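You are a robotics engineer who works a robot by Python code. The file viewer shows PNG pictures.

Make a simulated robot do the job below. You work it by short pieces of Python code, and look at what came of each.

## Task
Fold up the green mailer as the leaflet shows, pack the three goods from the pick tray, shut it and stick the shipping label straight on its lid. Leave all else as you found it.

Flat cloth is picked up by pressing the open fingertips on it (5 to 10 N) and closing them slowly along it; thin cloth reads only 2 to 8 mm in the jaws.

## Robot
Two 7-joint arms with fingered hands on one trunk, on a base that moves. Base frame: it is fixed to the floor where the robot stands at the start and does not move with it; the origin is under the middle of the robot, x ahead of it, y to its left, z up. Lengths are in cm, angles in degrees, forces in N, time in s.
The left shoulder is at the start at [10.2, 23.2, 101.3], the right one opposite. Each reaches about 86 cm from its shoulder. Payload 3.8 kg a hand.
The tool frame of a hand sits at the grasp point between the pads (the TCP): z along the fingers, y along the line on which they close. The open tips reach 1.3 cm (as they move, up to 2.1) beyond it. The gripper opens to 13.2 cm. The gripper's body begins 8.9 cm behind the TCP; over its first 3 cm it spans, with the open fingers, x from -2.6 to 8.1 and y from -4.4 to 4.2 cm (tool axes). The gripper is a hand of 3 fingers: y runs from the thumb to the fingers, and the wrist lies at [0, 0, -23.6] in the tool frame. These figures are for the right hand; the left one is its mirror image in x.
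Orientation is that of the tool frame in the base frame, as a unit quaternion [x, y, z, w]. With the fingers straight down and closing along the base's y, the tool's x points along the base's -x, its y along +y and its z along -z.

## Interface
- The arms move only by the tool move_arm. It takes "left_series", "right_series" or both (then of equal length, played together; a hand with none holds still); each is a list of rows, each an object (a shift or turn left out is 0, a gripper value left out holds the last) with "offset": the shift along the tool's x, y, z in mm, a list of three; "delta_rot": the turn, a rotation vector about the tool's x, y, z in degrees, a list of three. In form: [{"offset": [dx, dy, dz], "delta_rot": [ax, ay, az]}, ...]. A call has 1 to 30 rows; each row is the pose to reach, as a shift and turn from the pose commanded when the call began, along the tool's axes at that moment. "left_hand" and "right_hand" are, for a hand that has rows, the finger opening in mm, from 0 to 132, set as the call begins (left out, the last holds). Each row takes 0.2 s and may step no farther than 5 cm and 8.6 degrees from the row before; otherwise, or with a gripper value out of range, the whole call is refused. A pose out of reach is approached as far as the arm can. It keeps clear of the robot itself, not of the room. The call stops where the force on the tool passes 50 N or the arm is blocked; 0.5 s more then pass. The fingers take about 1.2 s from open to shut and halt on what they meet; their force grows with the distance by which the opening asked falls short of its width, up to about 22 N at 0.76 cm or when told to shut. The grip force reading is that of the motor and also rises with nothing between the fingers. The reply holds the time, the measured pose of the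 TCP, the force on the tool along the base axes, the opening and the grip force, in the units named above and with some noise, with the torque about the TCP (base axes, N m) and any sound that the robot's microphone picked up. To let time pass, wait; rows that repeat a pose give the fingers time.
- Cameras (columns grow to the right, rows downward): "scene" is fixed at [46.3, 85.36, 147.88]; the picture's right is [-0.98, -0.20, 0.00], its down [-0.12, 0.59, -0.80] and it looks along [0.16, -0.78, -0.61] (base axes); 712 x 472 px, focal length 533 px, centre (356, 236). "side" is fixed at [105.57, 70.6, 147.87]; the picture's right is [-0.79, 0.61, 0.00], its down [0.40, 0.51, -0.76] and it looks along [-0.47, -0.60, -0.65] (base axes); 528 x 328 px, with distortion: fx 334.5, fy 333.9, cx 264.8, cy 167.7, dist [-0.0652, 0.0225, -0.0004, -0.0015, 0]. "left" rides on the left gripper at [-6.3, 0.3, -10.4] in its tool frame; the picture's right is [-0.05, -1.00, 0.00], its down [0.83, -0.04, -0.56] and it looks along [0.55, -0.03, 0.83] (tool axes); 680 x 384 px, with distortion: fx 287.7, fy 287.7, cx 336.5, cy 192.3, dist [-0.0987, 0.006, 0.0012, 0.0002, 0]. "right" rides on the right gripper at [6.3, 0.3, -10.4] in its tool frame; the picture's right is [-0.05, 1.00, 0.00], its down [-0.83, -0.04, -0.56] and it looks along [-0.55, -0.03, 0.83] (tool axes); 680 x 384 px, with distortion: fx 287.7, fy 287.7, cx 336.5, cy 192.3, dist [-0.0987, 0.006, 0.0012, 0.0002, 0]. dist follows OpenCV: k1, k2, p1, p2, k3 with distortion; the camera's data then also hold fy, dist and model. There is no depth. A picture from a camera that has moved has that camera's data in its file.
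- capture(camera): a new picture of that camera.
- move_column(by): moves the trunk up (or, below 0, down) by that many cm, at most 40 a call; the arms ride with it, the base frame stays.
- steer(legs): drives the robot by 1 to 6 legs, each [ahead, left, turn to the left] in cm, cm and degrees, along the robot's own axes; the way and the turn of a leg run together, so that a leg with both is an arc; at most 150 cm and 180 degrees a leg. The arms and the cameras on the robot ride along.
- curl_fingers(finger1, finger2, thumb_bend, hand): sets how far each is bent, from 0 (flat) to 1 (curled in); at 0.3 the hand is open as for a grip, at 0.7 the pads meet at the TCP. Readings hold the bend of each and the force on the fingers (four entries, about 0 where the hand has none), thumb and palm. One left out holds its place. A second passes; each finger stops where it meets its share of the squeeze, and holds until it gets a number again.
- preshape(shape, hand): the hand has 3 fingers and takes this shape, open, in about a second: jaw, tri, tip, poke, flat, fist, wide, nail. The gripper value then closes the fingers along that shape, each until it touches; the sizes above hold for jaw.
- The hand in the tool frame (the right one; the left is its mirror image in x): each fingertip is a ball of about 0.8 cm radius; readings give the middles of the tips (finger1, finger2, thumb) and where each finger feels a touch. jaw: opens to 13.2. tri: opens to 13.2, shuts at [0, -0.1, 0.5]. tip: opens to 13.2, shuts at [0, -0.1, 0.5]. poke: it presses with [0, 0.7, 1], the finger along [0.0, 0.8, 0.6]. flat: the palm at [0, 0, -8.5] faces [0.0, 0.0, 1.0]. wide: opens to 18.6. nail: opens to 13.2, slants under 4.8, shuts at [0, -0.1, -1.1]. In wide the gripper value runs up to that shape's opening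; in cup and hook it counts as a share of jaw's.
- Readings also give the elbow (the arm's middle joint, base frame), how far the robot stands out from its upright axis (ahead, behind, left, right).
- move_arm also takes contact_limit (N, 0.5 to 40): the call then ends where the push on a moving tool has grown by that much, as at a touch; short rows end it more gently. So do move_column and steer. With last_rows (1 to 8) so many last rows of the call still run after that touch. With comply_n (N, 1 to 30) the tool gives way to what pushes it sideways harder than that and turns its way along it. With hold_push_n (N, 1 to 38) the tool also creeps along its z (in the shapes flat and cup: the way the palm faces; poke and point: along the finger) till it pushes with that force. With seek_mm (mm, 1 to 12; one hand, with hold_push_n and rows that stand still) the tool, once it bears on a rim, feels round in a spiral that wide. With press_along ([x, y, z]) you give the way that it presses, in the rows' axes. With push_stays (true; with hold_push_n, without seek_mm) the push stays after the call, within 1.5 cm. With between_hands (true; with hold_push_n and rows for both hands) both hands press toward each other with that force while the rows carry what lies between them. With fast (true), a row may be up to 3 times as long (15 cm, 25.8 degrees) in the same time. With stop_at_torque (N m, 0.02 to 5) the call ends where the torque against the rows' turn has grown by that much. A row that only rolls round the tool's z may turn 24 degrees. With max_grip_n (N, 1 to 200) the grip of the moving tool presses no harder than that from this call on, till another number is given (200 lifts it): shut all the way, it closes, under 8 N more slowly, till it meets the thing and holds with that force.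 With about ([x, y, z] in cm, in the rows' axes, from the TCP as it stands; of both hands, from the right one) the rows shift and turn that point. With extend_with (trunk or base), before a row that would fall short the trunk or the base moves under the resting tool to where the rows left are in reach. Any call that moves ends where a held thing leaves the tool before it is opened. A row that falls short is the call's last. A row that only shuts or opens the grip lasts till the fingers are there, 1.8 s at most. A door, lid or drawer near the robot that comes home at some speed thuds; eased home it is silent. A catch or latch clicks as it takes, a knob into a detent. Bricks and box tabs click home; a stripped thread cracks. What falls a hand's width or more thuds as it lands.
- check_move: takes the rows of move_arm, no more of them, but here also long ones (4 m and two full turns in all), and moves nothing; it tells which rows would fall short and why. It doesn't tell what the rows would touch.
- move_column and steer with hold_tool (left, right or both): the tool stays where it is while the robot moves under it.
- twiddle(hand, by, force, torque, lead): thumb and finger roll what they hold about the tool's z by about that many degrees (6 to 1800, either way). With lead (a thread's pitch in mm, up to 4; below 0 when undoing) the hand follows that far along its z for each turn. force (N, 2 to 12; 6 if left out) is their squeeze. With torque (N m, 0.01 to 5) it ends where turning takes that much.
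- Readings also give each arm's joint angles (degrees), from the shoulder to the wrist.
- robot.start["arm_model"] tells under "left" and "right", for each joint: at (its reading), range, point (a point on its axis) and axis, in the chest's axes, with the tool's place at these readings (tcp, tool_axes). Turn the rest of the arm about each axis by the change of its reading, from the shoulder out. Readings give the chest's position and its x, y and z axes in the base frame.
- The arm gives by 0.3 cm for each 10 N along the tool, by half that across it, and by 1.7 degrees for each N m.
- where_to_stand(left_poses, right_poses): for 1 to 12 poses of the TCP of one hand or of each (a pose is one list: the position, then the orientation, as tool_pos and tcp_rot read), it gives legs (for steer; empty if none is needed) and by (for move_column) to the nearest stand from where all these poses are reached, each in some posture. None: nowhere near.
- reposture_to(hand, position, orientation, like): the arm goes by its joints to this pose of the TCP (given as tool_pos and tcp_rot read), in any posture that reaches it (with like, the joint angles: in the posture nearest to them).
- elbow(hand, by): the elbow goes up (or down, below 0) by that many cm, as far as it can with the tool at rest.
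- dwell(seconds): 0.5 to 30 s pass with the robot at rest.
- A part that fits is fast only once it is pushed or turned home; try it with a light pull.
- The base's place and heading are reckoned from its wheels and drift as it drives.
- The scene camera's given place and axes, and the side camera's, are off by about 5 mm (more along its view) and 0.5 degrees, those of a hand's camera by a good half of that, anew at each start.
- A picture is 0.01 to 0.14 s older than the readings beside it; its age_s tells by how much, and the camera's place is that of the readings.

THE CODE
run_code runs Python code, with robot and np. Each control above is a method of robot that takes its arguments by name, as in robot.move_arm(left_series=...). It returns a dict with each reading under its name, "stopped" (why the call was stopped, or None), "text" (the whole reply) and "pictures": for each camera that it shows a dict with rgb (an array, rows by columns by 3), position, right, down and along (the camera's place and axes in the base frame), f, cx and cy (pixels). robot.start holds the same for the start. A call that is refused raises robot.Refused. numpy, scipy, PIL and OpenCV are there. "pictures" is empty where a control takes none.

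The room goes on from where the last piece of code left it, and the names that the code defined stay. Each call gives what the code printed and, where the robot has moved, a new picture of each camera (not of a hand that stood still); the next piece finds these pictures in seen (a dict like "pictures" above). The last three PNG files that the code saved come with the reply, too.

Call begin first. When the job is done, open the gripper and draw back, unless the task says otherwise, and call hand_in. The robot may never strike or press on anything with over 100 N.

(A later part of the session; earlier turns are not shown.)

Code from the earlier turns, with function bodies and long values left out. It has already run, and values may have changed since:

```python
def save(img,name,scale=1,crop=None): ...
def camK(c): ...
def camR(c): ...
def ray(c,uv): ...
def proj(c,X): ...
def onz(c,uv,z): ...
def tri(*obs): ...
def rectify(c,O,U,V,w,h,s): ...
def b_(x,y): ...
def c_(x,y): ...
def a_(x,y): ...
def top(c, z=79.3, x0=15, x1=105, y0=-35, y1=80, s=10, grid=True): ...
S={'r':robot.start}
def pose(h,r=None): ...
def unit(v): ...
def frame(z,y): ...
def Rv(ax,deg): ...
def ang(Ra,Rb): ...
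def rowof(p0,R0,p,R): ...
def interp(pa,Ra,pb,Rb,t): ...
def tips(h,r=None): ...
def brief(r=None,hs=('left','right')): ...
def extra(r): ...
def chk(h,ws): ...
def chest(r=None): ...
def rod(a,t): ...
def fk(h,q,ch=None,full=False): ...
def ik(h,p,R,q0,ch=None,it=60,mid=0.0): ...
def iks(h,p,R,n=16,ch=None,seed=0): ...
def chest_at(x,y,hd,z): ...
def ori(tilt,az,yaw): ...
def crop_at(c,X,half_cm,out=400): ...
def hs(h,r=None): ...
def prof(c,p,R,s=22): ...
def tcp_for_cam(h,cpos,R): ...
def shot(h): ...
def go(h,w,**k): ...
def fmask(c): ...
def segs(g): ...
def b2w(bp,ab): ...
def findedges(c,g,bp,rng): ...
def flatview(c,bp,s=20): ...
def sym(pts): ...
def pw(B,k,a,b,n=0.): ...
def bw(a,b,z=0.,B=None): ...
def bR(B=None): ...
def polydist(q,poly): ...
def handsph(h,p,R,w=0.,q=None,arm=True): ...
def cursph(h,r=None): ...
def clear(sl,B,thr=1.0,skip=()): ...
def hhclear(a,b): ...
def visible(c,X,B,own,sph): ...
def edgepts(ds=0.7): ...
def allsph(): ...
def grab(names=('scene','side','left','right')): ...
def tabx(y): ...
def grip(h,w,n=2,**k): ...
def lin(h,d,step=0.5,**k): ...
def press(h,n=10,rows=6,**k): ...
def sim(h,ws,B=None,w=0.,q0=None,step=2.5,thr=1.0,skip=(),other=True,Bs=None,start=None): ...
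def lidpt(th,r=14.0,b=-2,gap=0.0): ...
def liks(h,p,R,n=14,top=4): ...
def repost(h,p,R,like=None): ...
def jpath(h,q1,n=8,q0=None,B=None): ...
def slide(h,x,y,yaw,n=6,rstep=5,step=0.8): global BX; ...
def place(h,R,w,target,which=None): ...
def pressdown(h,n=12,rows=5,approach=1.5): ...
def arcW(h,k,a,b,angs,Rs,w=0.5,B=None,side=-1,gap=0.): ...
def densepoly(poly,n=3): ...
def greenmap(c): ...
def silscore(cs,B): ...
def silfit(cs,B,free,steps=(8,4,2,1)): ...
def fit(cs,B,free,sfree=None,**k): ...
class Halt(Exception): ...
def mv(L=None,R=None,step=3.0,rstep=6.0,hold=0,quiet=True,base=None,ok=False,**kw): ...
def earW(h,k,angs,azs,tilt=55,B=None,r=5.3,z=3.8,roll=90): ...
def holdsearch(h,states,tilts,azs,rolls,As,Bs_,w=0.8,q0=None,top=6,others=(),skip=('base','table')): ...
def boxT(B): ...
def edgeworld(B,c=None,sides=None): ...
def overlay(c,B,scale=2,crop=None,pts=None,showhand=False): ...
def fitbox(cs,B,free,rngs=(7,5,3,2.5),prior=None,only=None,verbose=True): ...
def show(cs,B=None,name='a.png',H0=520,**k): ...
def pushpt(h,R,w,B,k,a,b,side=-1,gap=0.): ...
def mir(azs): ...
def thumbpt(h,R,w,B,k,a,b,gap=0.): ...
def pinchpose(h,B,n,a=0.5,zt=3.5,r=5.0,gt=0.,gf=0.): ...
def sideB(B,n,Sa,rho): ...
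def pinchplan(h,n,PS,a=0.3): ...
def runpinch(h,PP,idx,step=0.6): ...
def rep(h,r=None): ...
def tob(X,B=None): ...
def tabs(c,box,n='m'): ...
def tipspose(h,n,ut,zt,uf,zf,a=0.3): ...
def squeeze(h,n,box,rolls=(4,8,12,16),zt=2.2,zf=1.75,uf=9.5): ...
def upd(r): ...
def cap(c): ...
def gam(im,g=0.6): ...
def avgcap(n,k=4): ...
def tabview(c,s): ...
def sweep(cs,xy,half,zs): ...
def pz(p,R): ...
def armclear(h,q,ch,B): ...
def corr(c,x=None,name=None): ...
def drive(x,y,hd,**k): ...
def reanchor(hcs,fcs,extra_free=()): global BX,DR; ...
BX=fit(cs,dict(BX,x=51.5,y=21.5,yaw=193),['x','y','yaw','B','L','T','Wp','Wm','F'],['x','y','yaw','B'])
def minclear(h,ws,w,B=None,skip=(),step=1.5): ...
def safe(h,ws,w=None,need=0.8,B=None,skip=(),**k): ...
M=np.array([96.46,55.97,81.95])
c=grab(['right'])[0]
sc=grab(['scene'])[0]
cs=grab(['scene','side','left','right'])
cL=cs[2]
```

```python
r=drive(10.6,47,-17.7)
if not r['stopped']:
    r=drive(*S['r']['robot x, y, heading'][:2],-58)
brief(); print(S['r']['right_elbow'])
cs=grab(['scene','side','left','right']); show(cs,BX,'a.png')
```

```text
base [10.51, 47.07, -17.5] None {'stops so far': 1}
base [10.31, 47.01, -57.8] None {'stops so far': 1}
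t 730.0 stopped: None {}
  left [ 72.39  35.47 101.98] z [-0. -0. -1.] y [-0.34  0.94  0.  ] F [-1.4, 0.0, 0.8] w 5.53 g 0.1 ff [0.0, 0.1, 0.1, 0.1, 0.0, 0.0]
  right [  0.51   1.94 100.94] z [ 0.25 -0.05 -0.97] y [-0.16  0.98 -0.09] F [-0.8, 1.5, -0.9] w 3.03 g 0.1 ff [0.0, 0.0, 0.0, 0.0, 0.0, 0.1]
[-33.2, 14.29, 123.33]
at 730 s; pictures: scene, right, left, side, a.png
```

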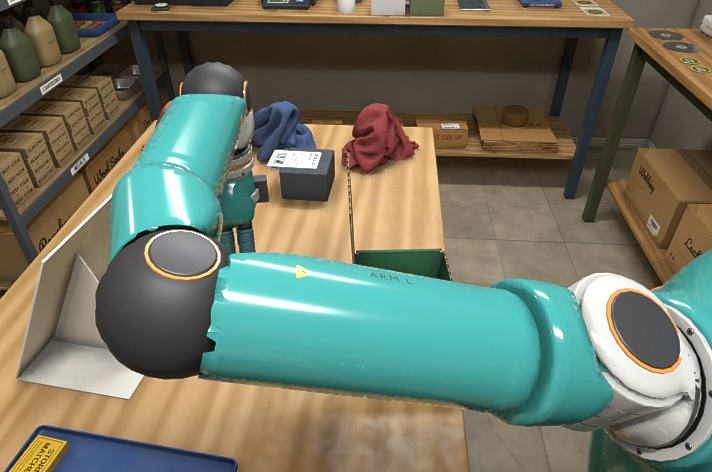

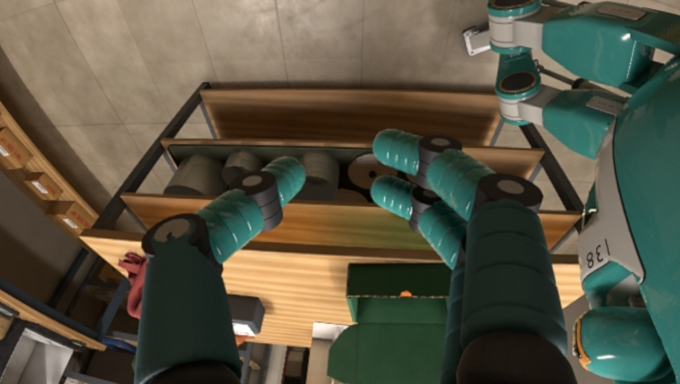

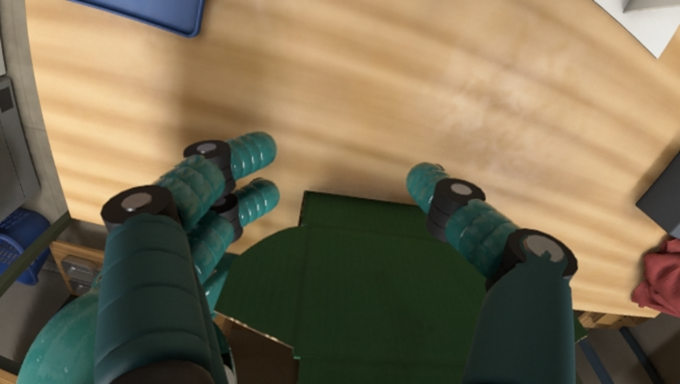

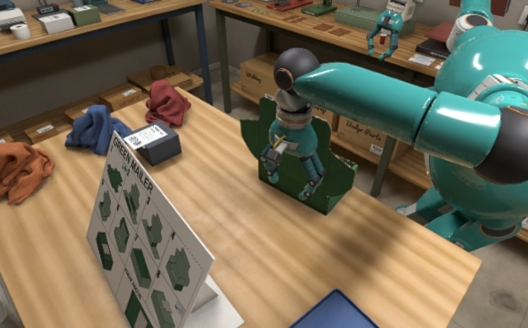

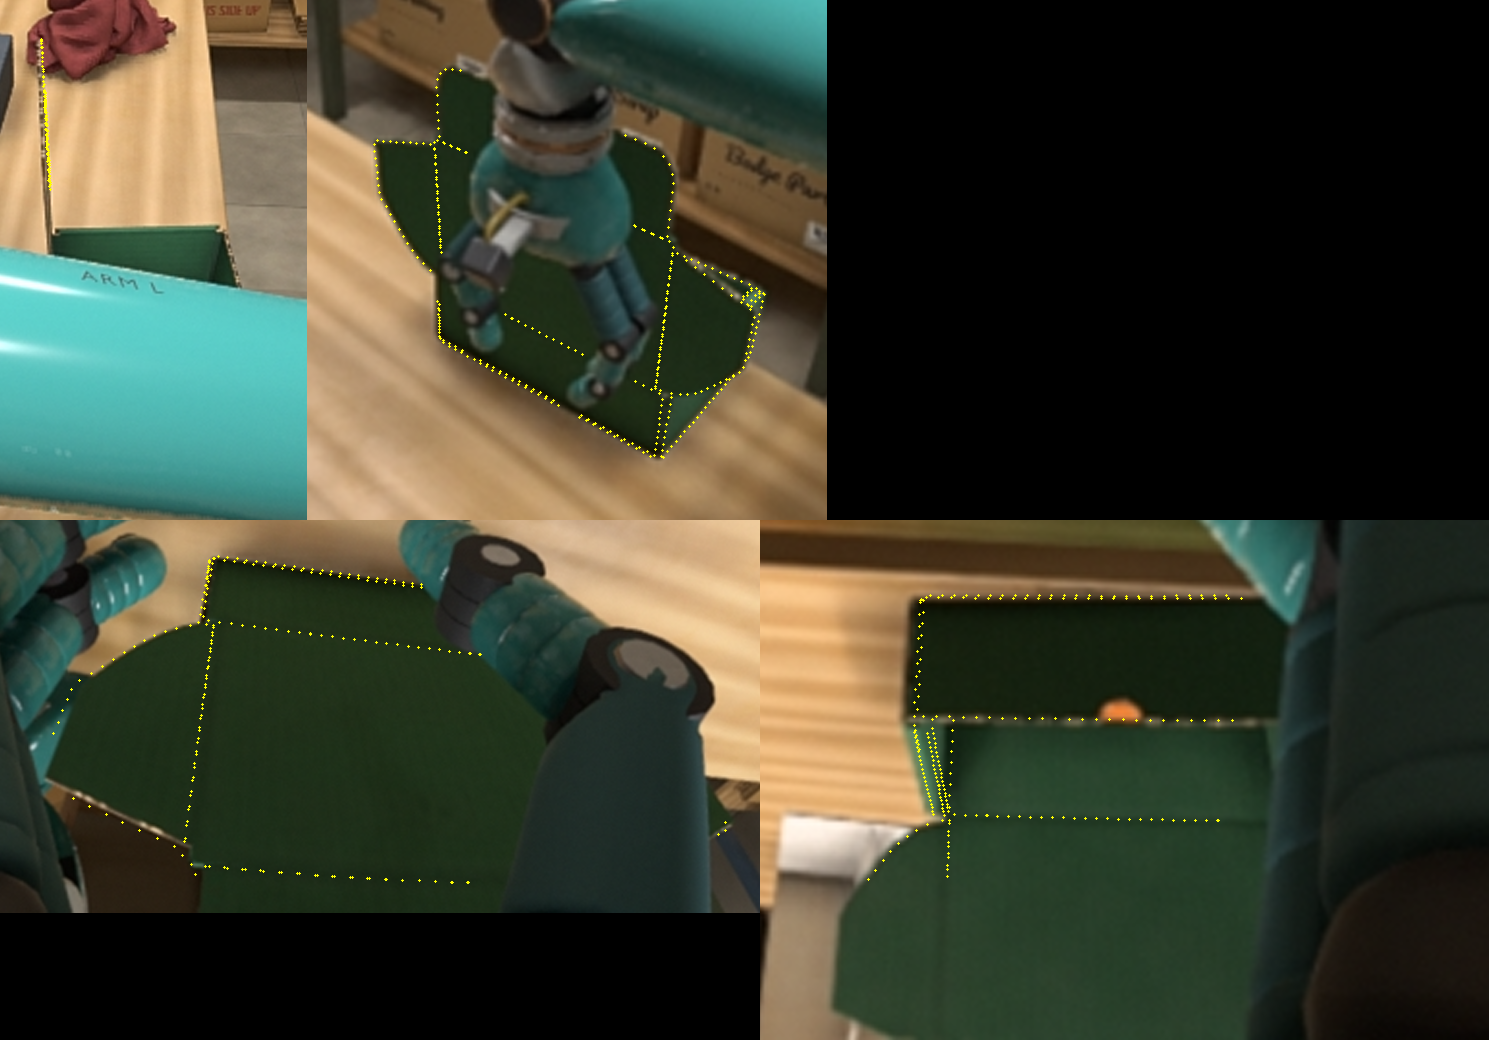

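```python
p,R=pose('left')
ws=[(np.array([76,38,110]),ori(15,0,100)),(np.array([88,38,113]),ori(35,0,90)),(np.array([106,36,111.5]),ori(45,0,90))]
sim('left',ws,w=5.5); print(chk('left',ws))
r=safe('left',ws,need=2,step=2.5)
brief()
c=avgcap('left',3); c=corr(c,name='left') if 'K' not in c else c
save(c['rgb'],'a.png',2)
```

```text
0 [ 76  38 110] err 0.0 margin 13 [127 109 -87 103 -85 102  -3] {} 
1 [ 88  38 113] err 0.0 margin 13 [ 117  107  -80   93 -106   92  -23] {} 
2 [106.   36.  111.5] err 0.0 margin 25 [ 109   86  -81   44 -111   67  -46] {} 
every row is in reach
left fingertips at the last pose, as now bent (base frame): [[107.1, 39.6, 112.1], [105.4, 39.6, 110.4], [106.2, 32.3, 111.4]]
   note: {'stops so far': 1}
t 734.0 stopped: None {}
  left [105.81  36.01 111.63] z [ 0.71  0.   -0.71] y [0. 1. 0.] F [0.3, -0.1, 0.4] w 5.53 g 0.1 ff [0.0, 0.2, 0.1, 0.0, 0.0, 0.0]
  right [  0.48   1.97 100.96] z [ 0.25 -0.05 -0.97] y [-0.16  0.98 -0.09] F [0.6, 0.9, -0.9] w 3.03 g 0.1 ff [0.0, 0.0, 0.0, 0.0, 0.0, 0.1]
at 734 s; pictures: scene, left, side, a.png
```

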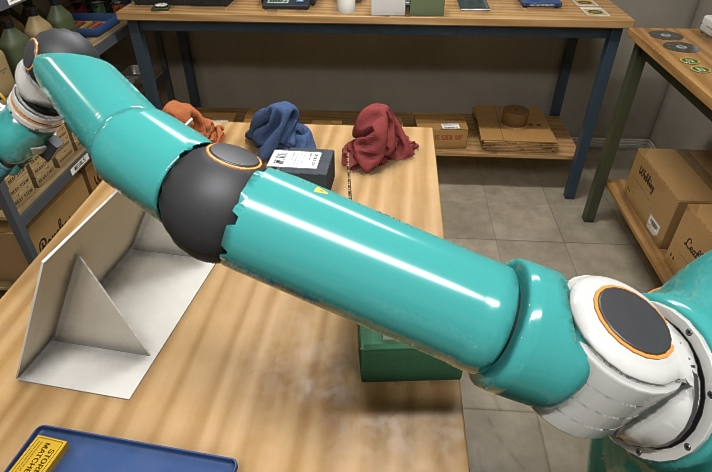

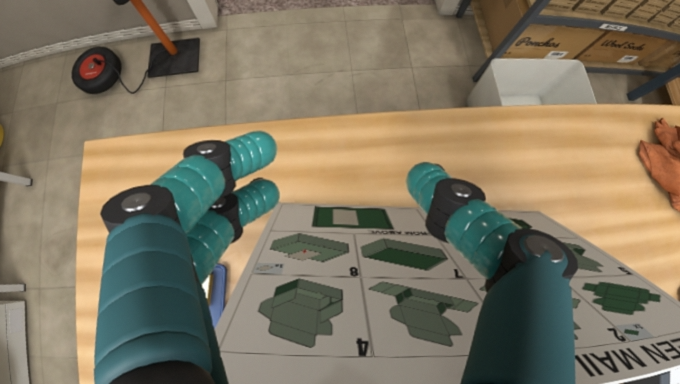

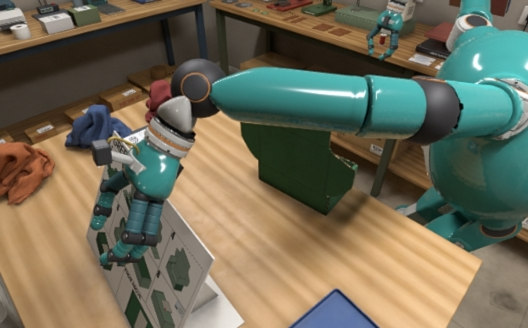

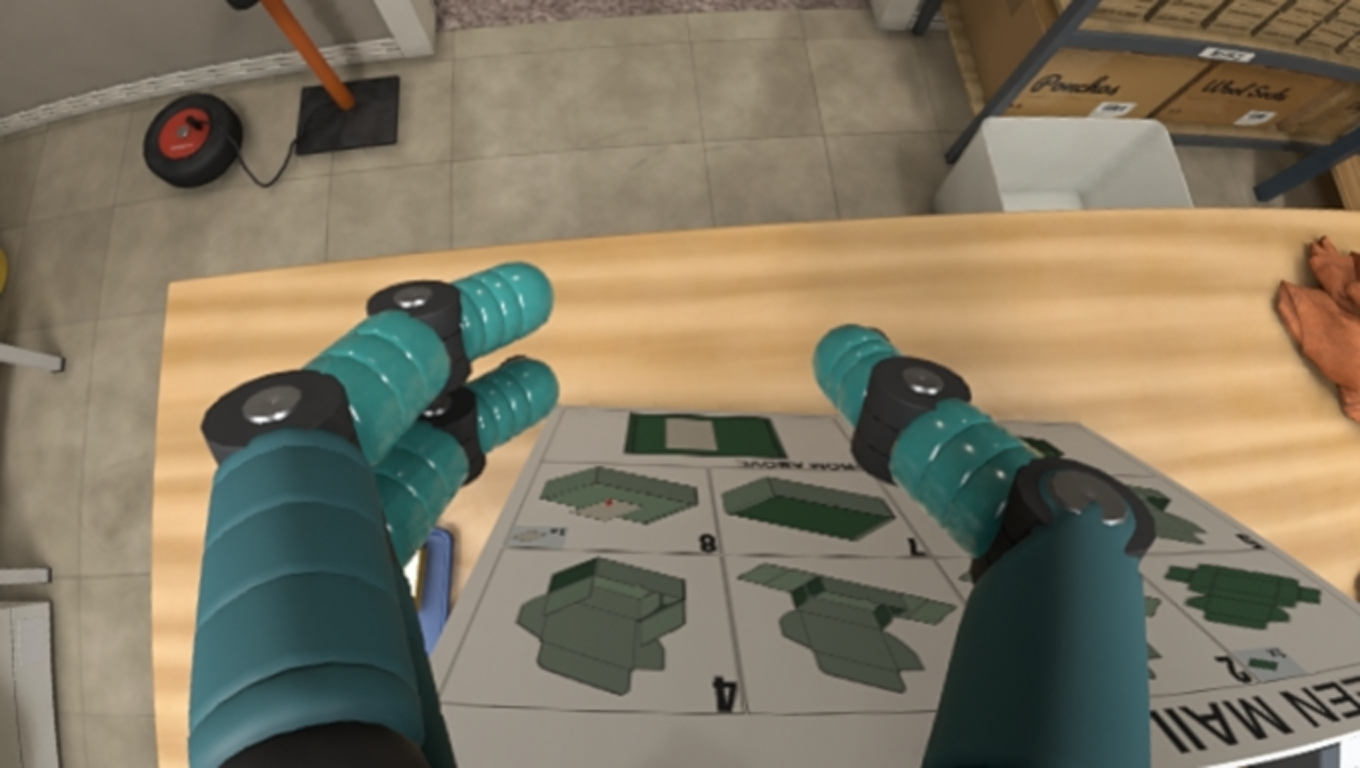

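```python
c=avgcap('left',6); c=corr(c,name='left') if 'K' not in c else c
A=onz(c,(280.5,203.3),80.2); B_=onz(c,(540,211.8),80.2); print(A,B_)
U=(A-B_)/np.linalg.norm(A-B_); Wd=np.linalg.norm(A-B_)
# find lean so that the left edge is perpendicular to the bottom edge
n=np.array([U[1],-U[0],0]); n=n if n[0]>0 else -n
best=[]
for lean in np.arange(10,45,0.5):
    V=-n*np.sin(np.radians(lean))+np.array([0,0,1])*np.cos(np.radians(lean))
    uv=proj(c,np.array([A+V*t for t in np.linspace(0,30,200)]))
    best.append((np.min(np.linalg.norm(uv-[221,352],axis=1)),lean))
print(sorted(best)[:3]); lean=sorted(best)[0][1]
V=-n*np.sin(np.radians(lean))+np.array([0,0,1])*np.cos(np.radians(lean))
im=rectify(c,B_+V*30,U,-V,Wd,30,32); save(gam(im,0.7),'a.png')
im=rectify(c,B_+V*17+U*Wd*0.48,U,-V,Wd*0.52,17,55); save(gam(im,0.7),'b.png'); LEAF=(c,B_,U,V,Wd)
```

```text
[109.5   44.22  80.2 ] [109.89   2.4   80.2 ]
[(np.float64(0.4334611122028739), np.float64(33.0)), (np.float64(1.170791215203198), np.float64(33.5)), (np.float64(1.3640011924521216), np.float64(32.5))]
at 734 s; pictures: a.png, b.png
```

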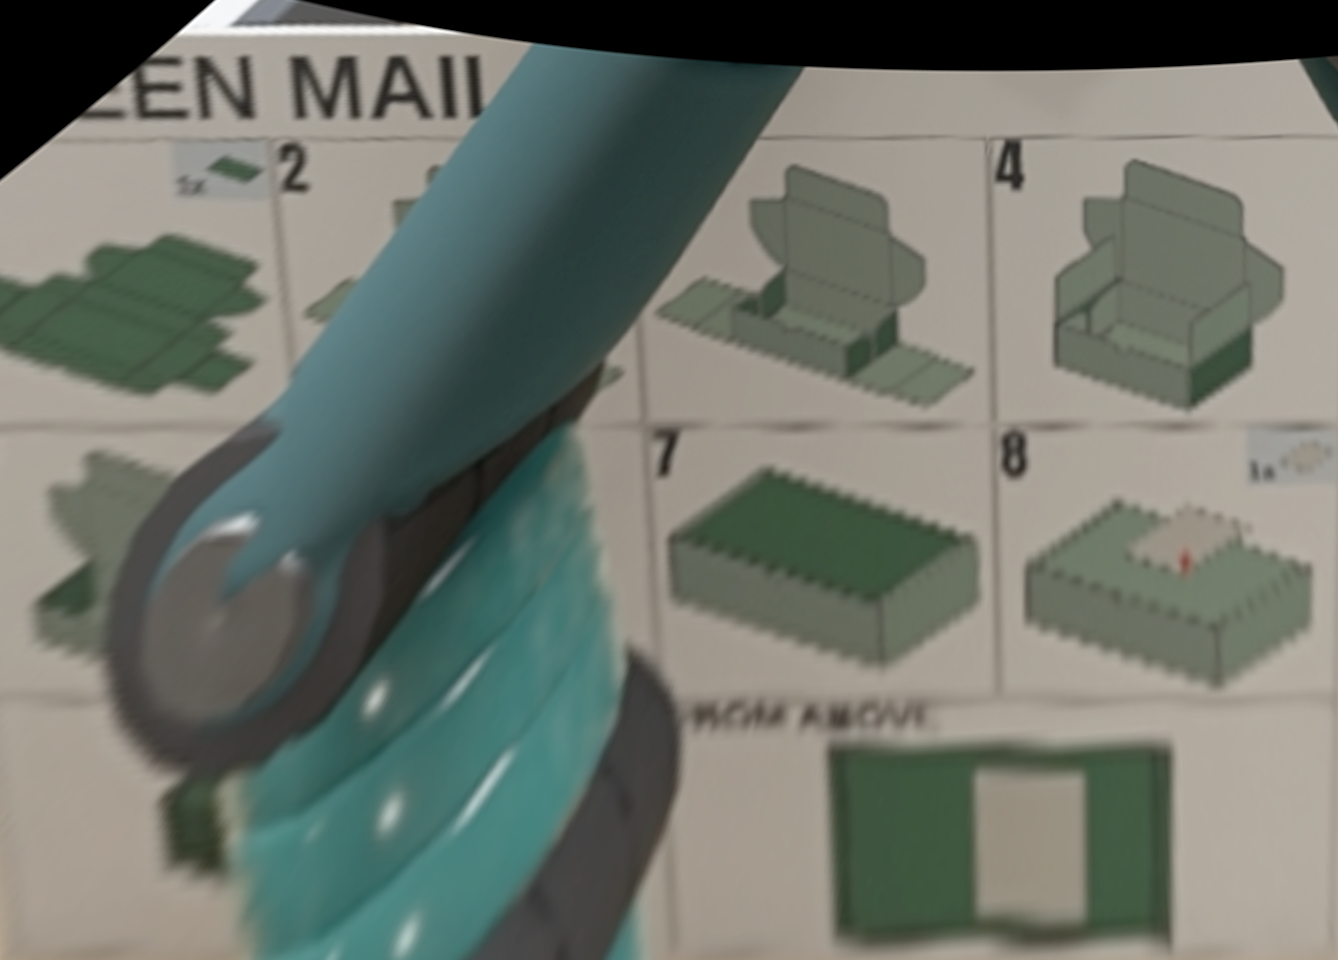

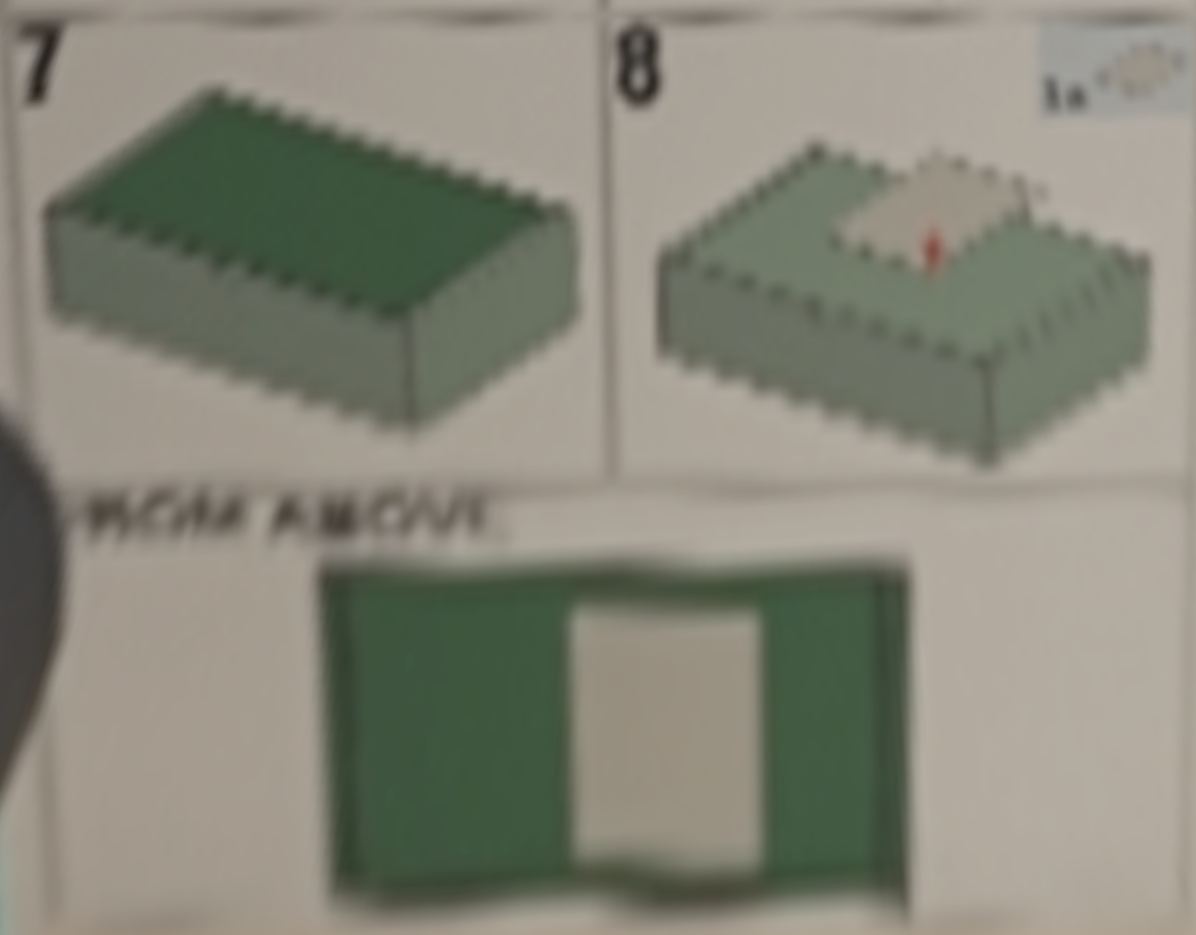

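```python
ws=[(np.array([102,22,111.5]),ori(48,0,90))]
print(chk('left',ws))
r=safe('left',ws,w=9,need=2,step=2.5,hold=3)
c=avgcap('left',5); c=corr(c,name='left') if 'K' not in c else c
_,B_,U,V,Wd=LEAF
im=rectify(c,B_+V*30,U,-V,Wd,30,32); save(gam(im,0.7),'a.png')
```

```text
every row is in reach
left fingertips at the last pose, as now bent (base frame): [[103.3, 25.6, 112.1], [101.7, 25.6, 110.3], [102.4, 18.3, 111.2]]
   note: {'stops so far': 1}
at 736 s; pictures: scene, left, side, a.png
```

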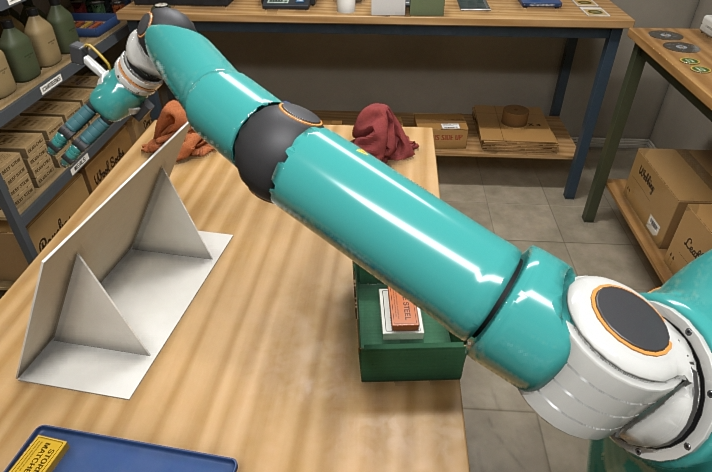

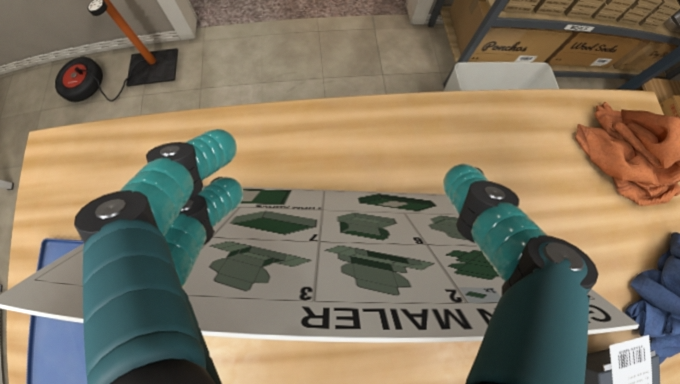

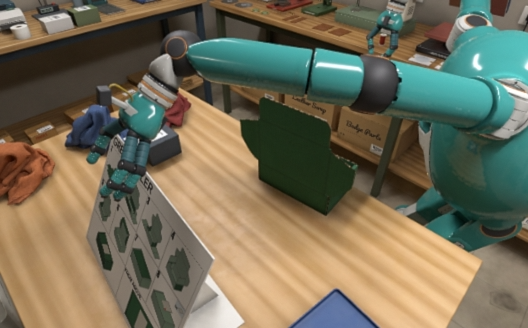

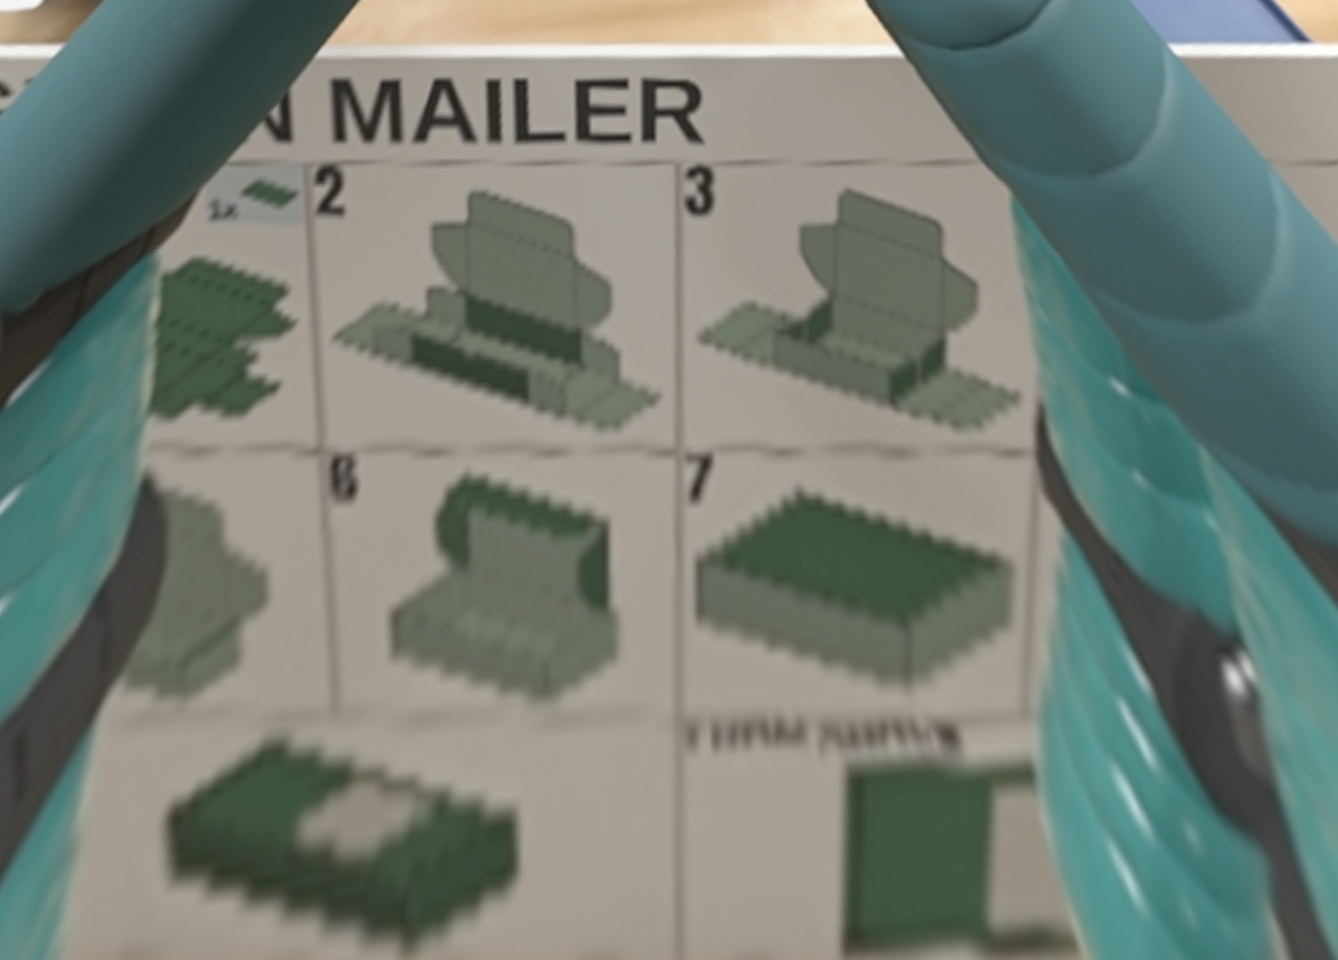

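```python
Rm=ori(3,0,178.7)
ws=[(np.array([100,44,114]),ori(40,0,90)),(np.array([97,58,108]),ori(25,0,110)),(np.array([95,59,97]),ori(10,0,160)),(np.array([95,58,89]),Rm)]
sim('left',ws,w=6.4); print(chk('left',ws))
r=safe('left',ws,w=6.4,need=2,step=2.5,hold=2)
brief()
c=avgcap('left',3); c=corr(c,name='left') if 'K' not in c else c; m1=c
save(np.hstack([top(c,z,90,103,48,63,45) for z in (81.3,81.7)]),'a.png')
```

```text
0 [100  44 114] err 0.0 margin 37 [ 119  105  -87   68 -107   77  -43] {} 
1 [ 97  58 108] err 0.0 margin 28 [104 118 -82  66 -88  79 -40] {} 
2 [95 59 97] err 0.0 margin 29 [ 87 112 -88  57 -67  75   2] {} 
3 [95 58 89] err 0.0 margin 36 [ 76 101 -89  44 -56  73  14] {} 
every row is in reach
left fingertips at the last pose, as now bent (base frame): [[89.7, 59.3, 88.2], [89.7, 56.9, 88.2], [100.4, 57.9, 88.8]]
   note: {'stops so far': 1}
   note: {'stops so far': 1}
t 742.6 stopped: None {}
  left [94.86 57.81 89.08] z [ 0.05  0.   -1.  ] y [-1.    0.02 -0.05] F [0.7, -0.9, 0.5] w 6.3 g 0.0 ff [0.1, 0.0, 0.0, 0.0, 0.0, 0.0]
  right [  0.49   1.94 100.94] z [ 0.25 -0.05 -0.97] y [-0.16  0.98 -0.09] F [-0.1, 0.4, -0.3] w 3.03 g 0.1 ff [0.0, 0.0, 0.0, 0.0, 0.0, 0.0]
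at 743 s; pictures: scene, left, side, a.png
```

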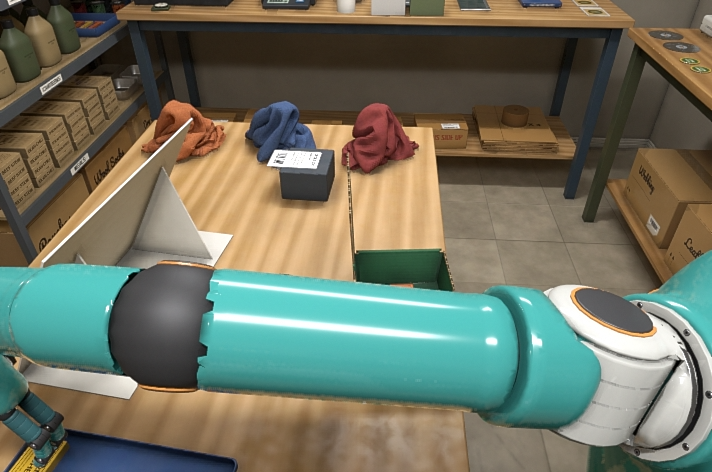

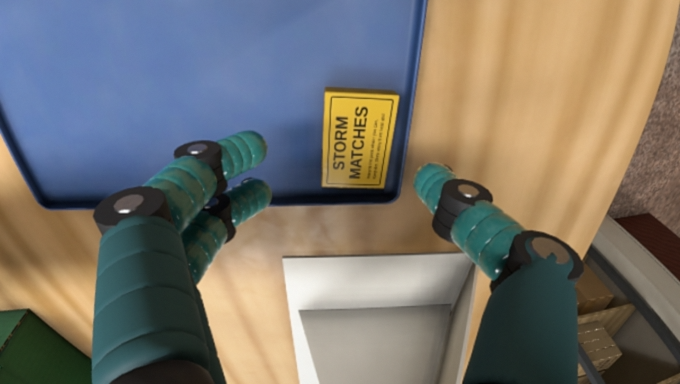

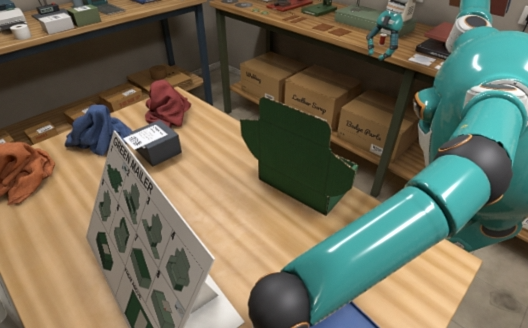

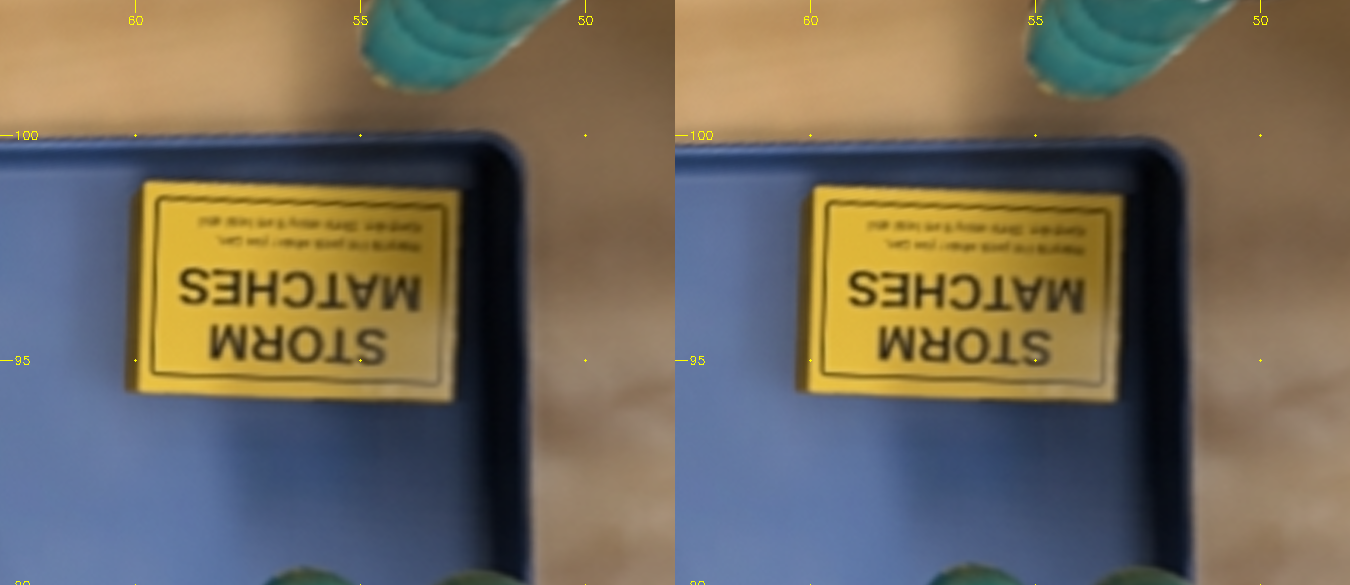

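```python
def acap(n,k=3):
    c=avgcap(n,k); return corr(c,name=n) if 'K' not in c else c
r=safe('left',[(np.array([92.5,56,87]),ori(0,0,90))],w=8,need=2,step=2.5,hold=2); m2=acap('left')
r=safe('left',[(np.array([90,55,87]),ori(0,0,175))],w=8,need=2,step=2.5,hold=2); m3=acap('left')
tiles=[]
for z in (81.3,81.6,81.9):
    tiles.append(np.vstack([top(cc,z,92.5,101.5,50,61.5,40) for cc in (m1,m2,m3)]))
save(np.hstack(tiles),'a.png')
```

```text
note: {'stops so far': 1}
   note: {'stops so far': 1}
at 750 s; pictures: scene, left, side, a.png
```

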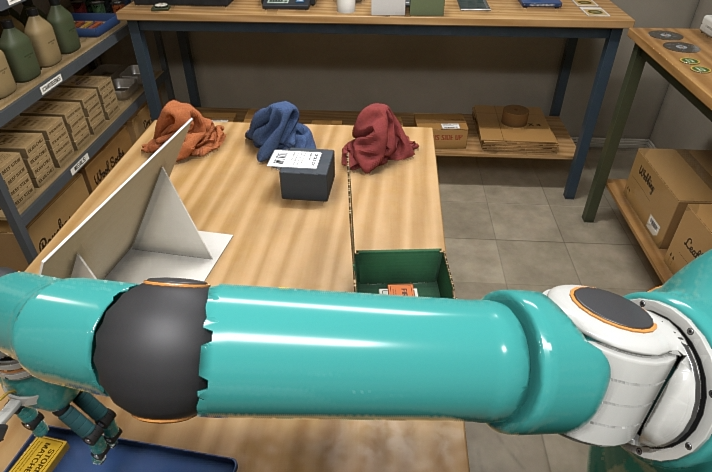

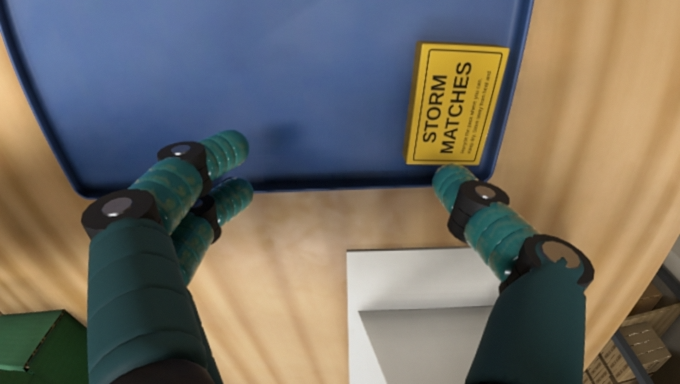

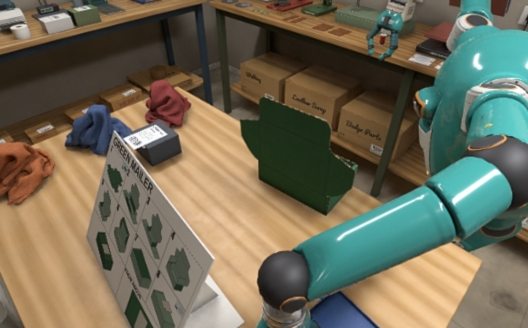

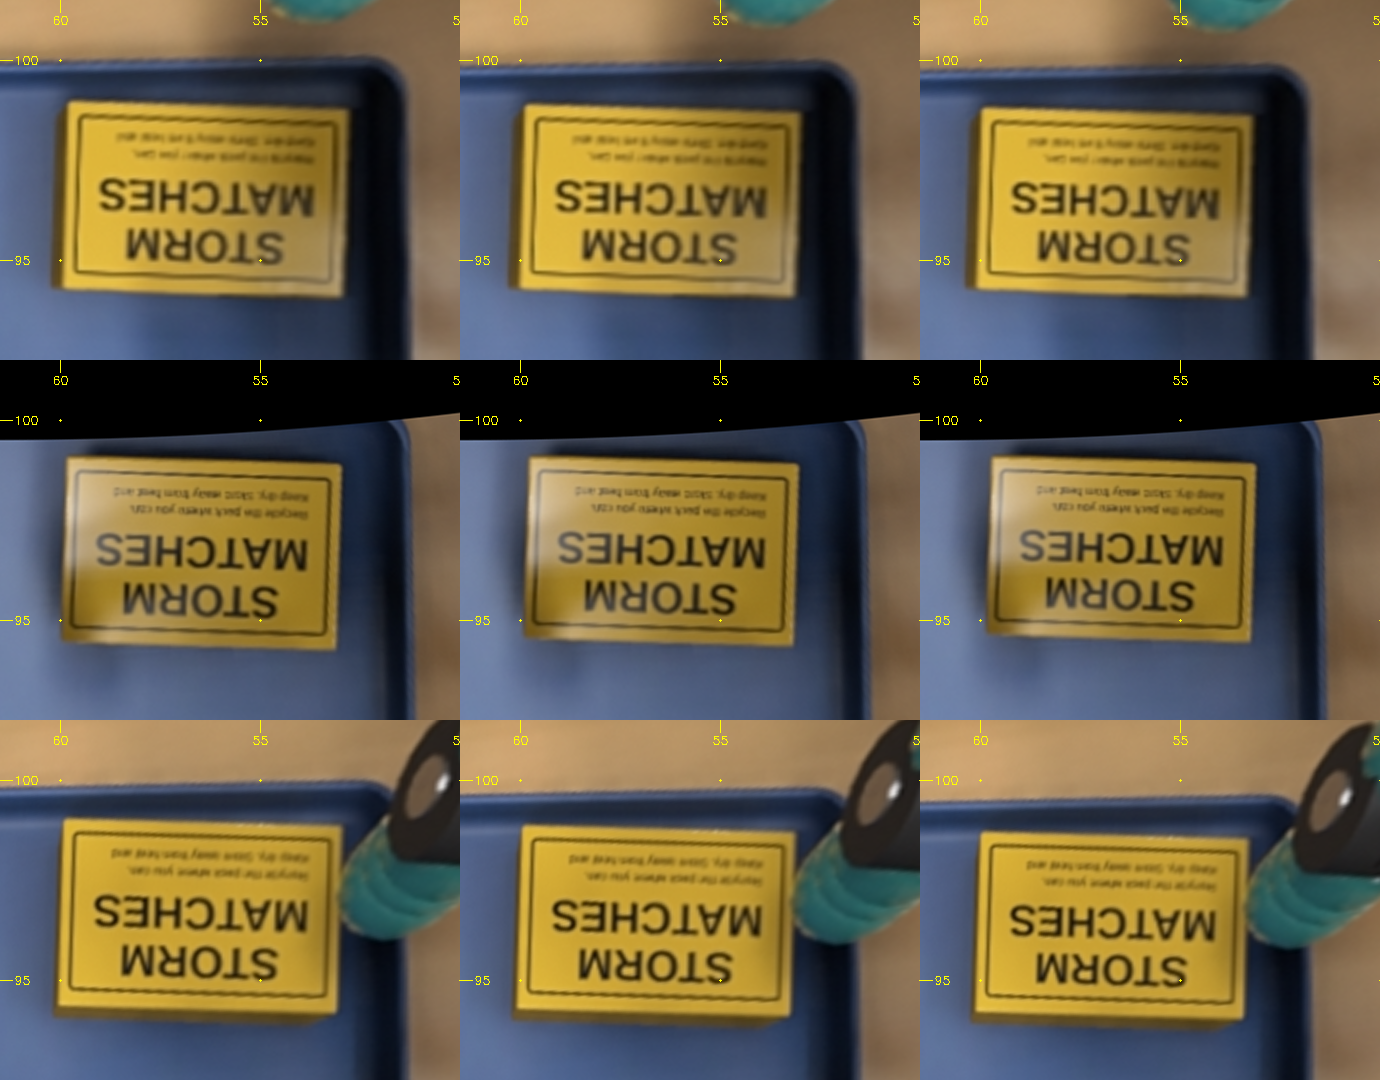

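```python
import builtins
_extra=extra
def extra(r):
    return {k:v for k,v in _extra(r).items() if k!='stops so far'}
Rm=ori(0,0,88.5)
r=safe('left',[(np.array([96.5,57.1,87]),Rm),(np.array([96.5,57.1,83.5]),Rm)],w=8,need=1,step=2.0,hold=2)
print(pose('left')[0],tips('left'))
c=acap('left',2); save(c['rgb'],'a.png',2)
```

```text
Traceback (most recent call last):
  File "code125", line 6, in <module>
    r=safe('left',[(np.array([96.5,57.1,87]),Rm),(np.array([96.5,57.1,83.5]),Rm)],w=8,need=1,step=2.0,hold=2)
  File "code101", line 16, in safe
    if c[2]<need or not t.startswith('every'): raise Halt(f'{c} {t[:300]}')
                                               ^^^^^^^^^^^^^^^^^^^^^^^^^^^^
Halt: ('table', 'f1tip', 2.2) left hand would fall short: row 2 (row 2: the arm is stretched; short by 3.5 cm and 0.0 degrees; the last pose is in reach with the trunk moved by -5.0 cm; with extend_with the robot looks for a place from which the rows are in reach)
left fingertips at the last pose, as now bent (base frame): [[97.
at 750 s; pictures: scene, side
```

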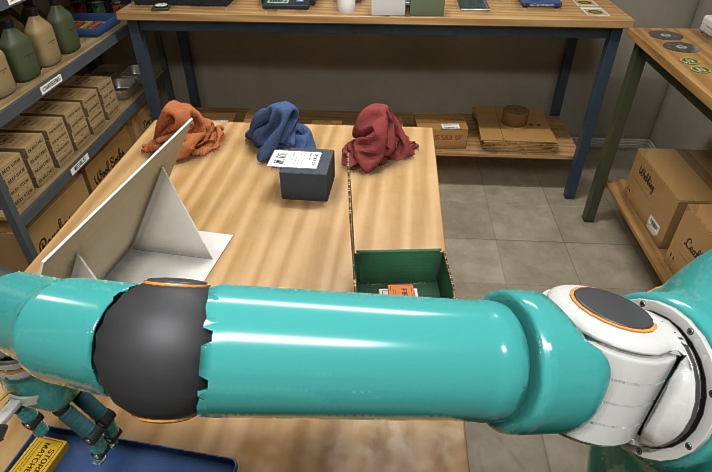

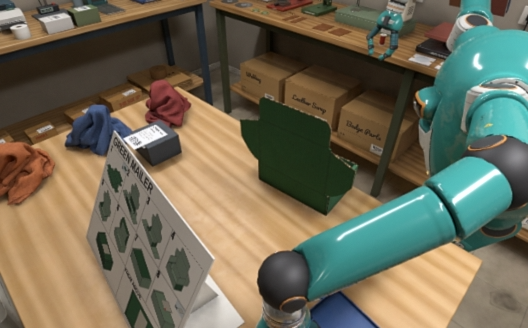

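```python
r=upd(robot.move_column(by=-7,hold_tool='left')); print(r['stopped'],r['chest position'],r['robot x, y, heading']); brief()
ws=[(np.array([96.5,57.1,87]),Rm),(np.array([96.5,57.1,83.5]),Rm)]
print(chk('left',ws+[(np.array([96.5,57.1,81.5]),Rm),(np.array([96.5,58.6,81.5]),Rm)]))
r=safe('left',ws,w=8,need=1,step=2.0,hold=2)
print(pose('left')[0],tips('left'))
c=acap('left',2); save(c['rgb'],'a.png',2); save(top(c,81.4,92.5,101.5,50,61.5,50),'b.png')
```

```text
None [12.95, 43.23, 105.52] [10.31, 47.01, -57.8]
t 751.4 stopped: None {}
  left [90.22 55.   87.07] z [-0.  0. -1.] y [-1.    0.08  0.  ] F [-0.1, 0.4, 0.1] w 7.97 g 0.0 ff [0.0, 0.0, 0.0, 0.0, 0.0, 0.0]
  right [ 0.44  2.06 94.19] z [ 0.25 -0.05 -0.97] y [-0.16  0.98 -0.09] F [-0.5, 0.0, 0.4] w 3.03 g 0.1 ff [0.1, 0.1, 0.0, 0.0, 0.0, 0.1]
every row is in reach
left fingertips at the last pose, as now bent (base frame): [[97.8, 63.2, 80.9], [95.4, 63.4, 80.9], [96.3, 53.7, 81.0]]
[96.23 56.93 83.38] [[97.63 61.59 82.9 ]
 [95.21 61.78 82.86]
 [96.02 52.02 82.93]]
at 755 s; pictures: scene, right, left, side, a.png, b.png
```

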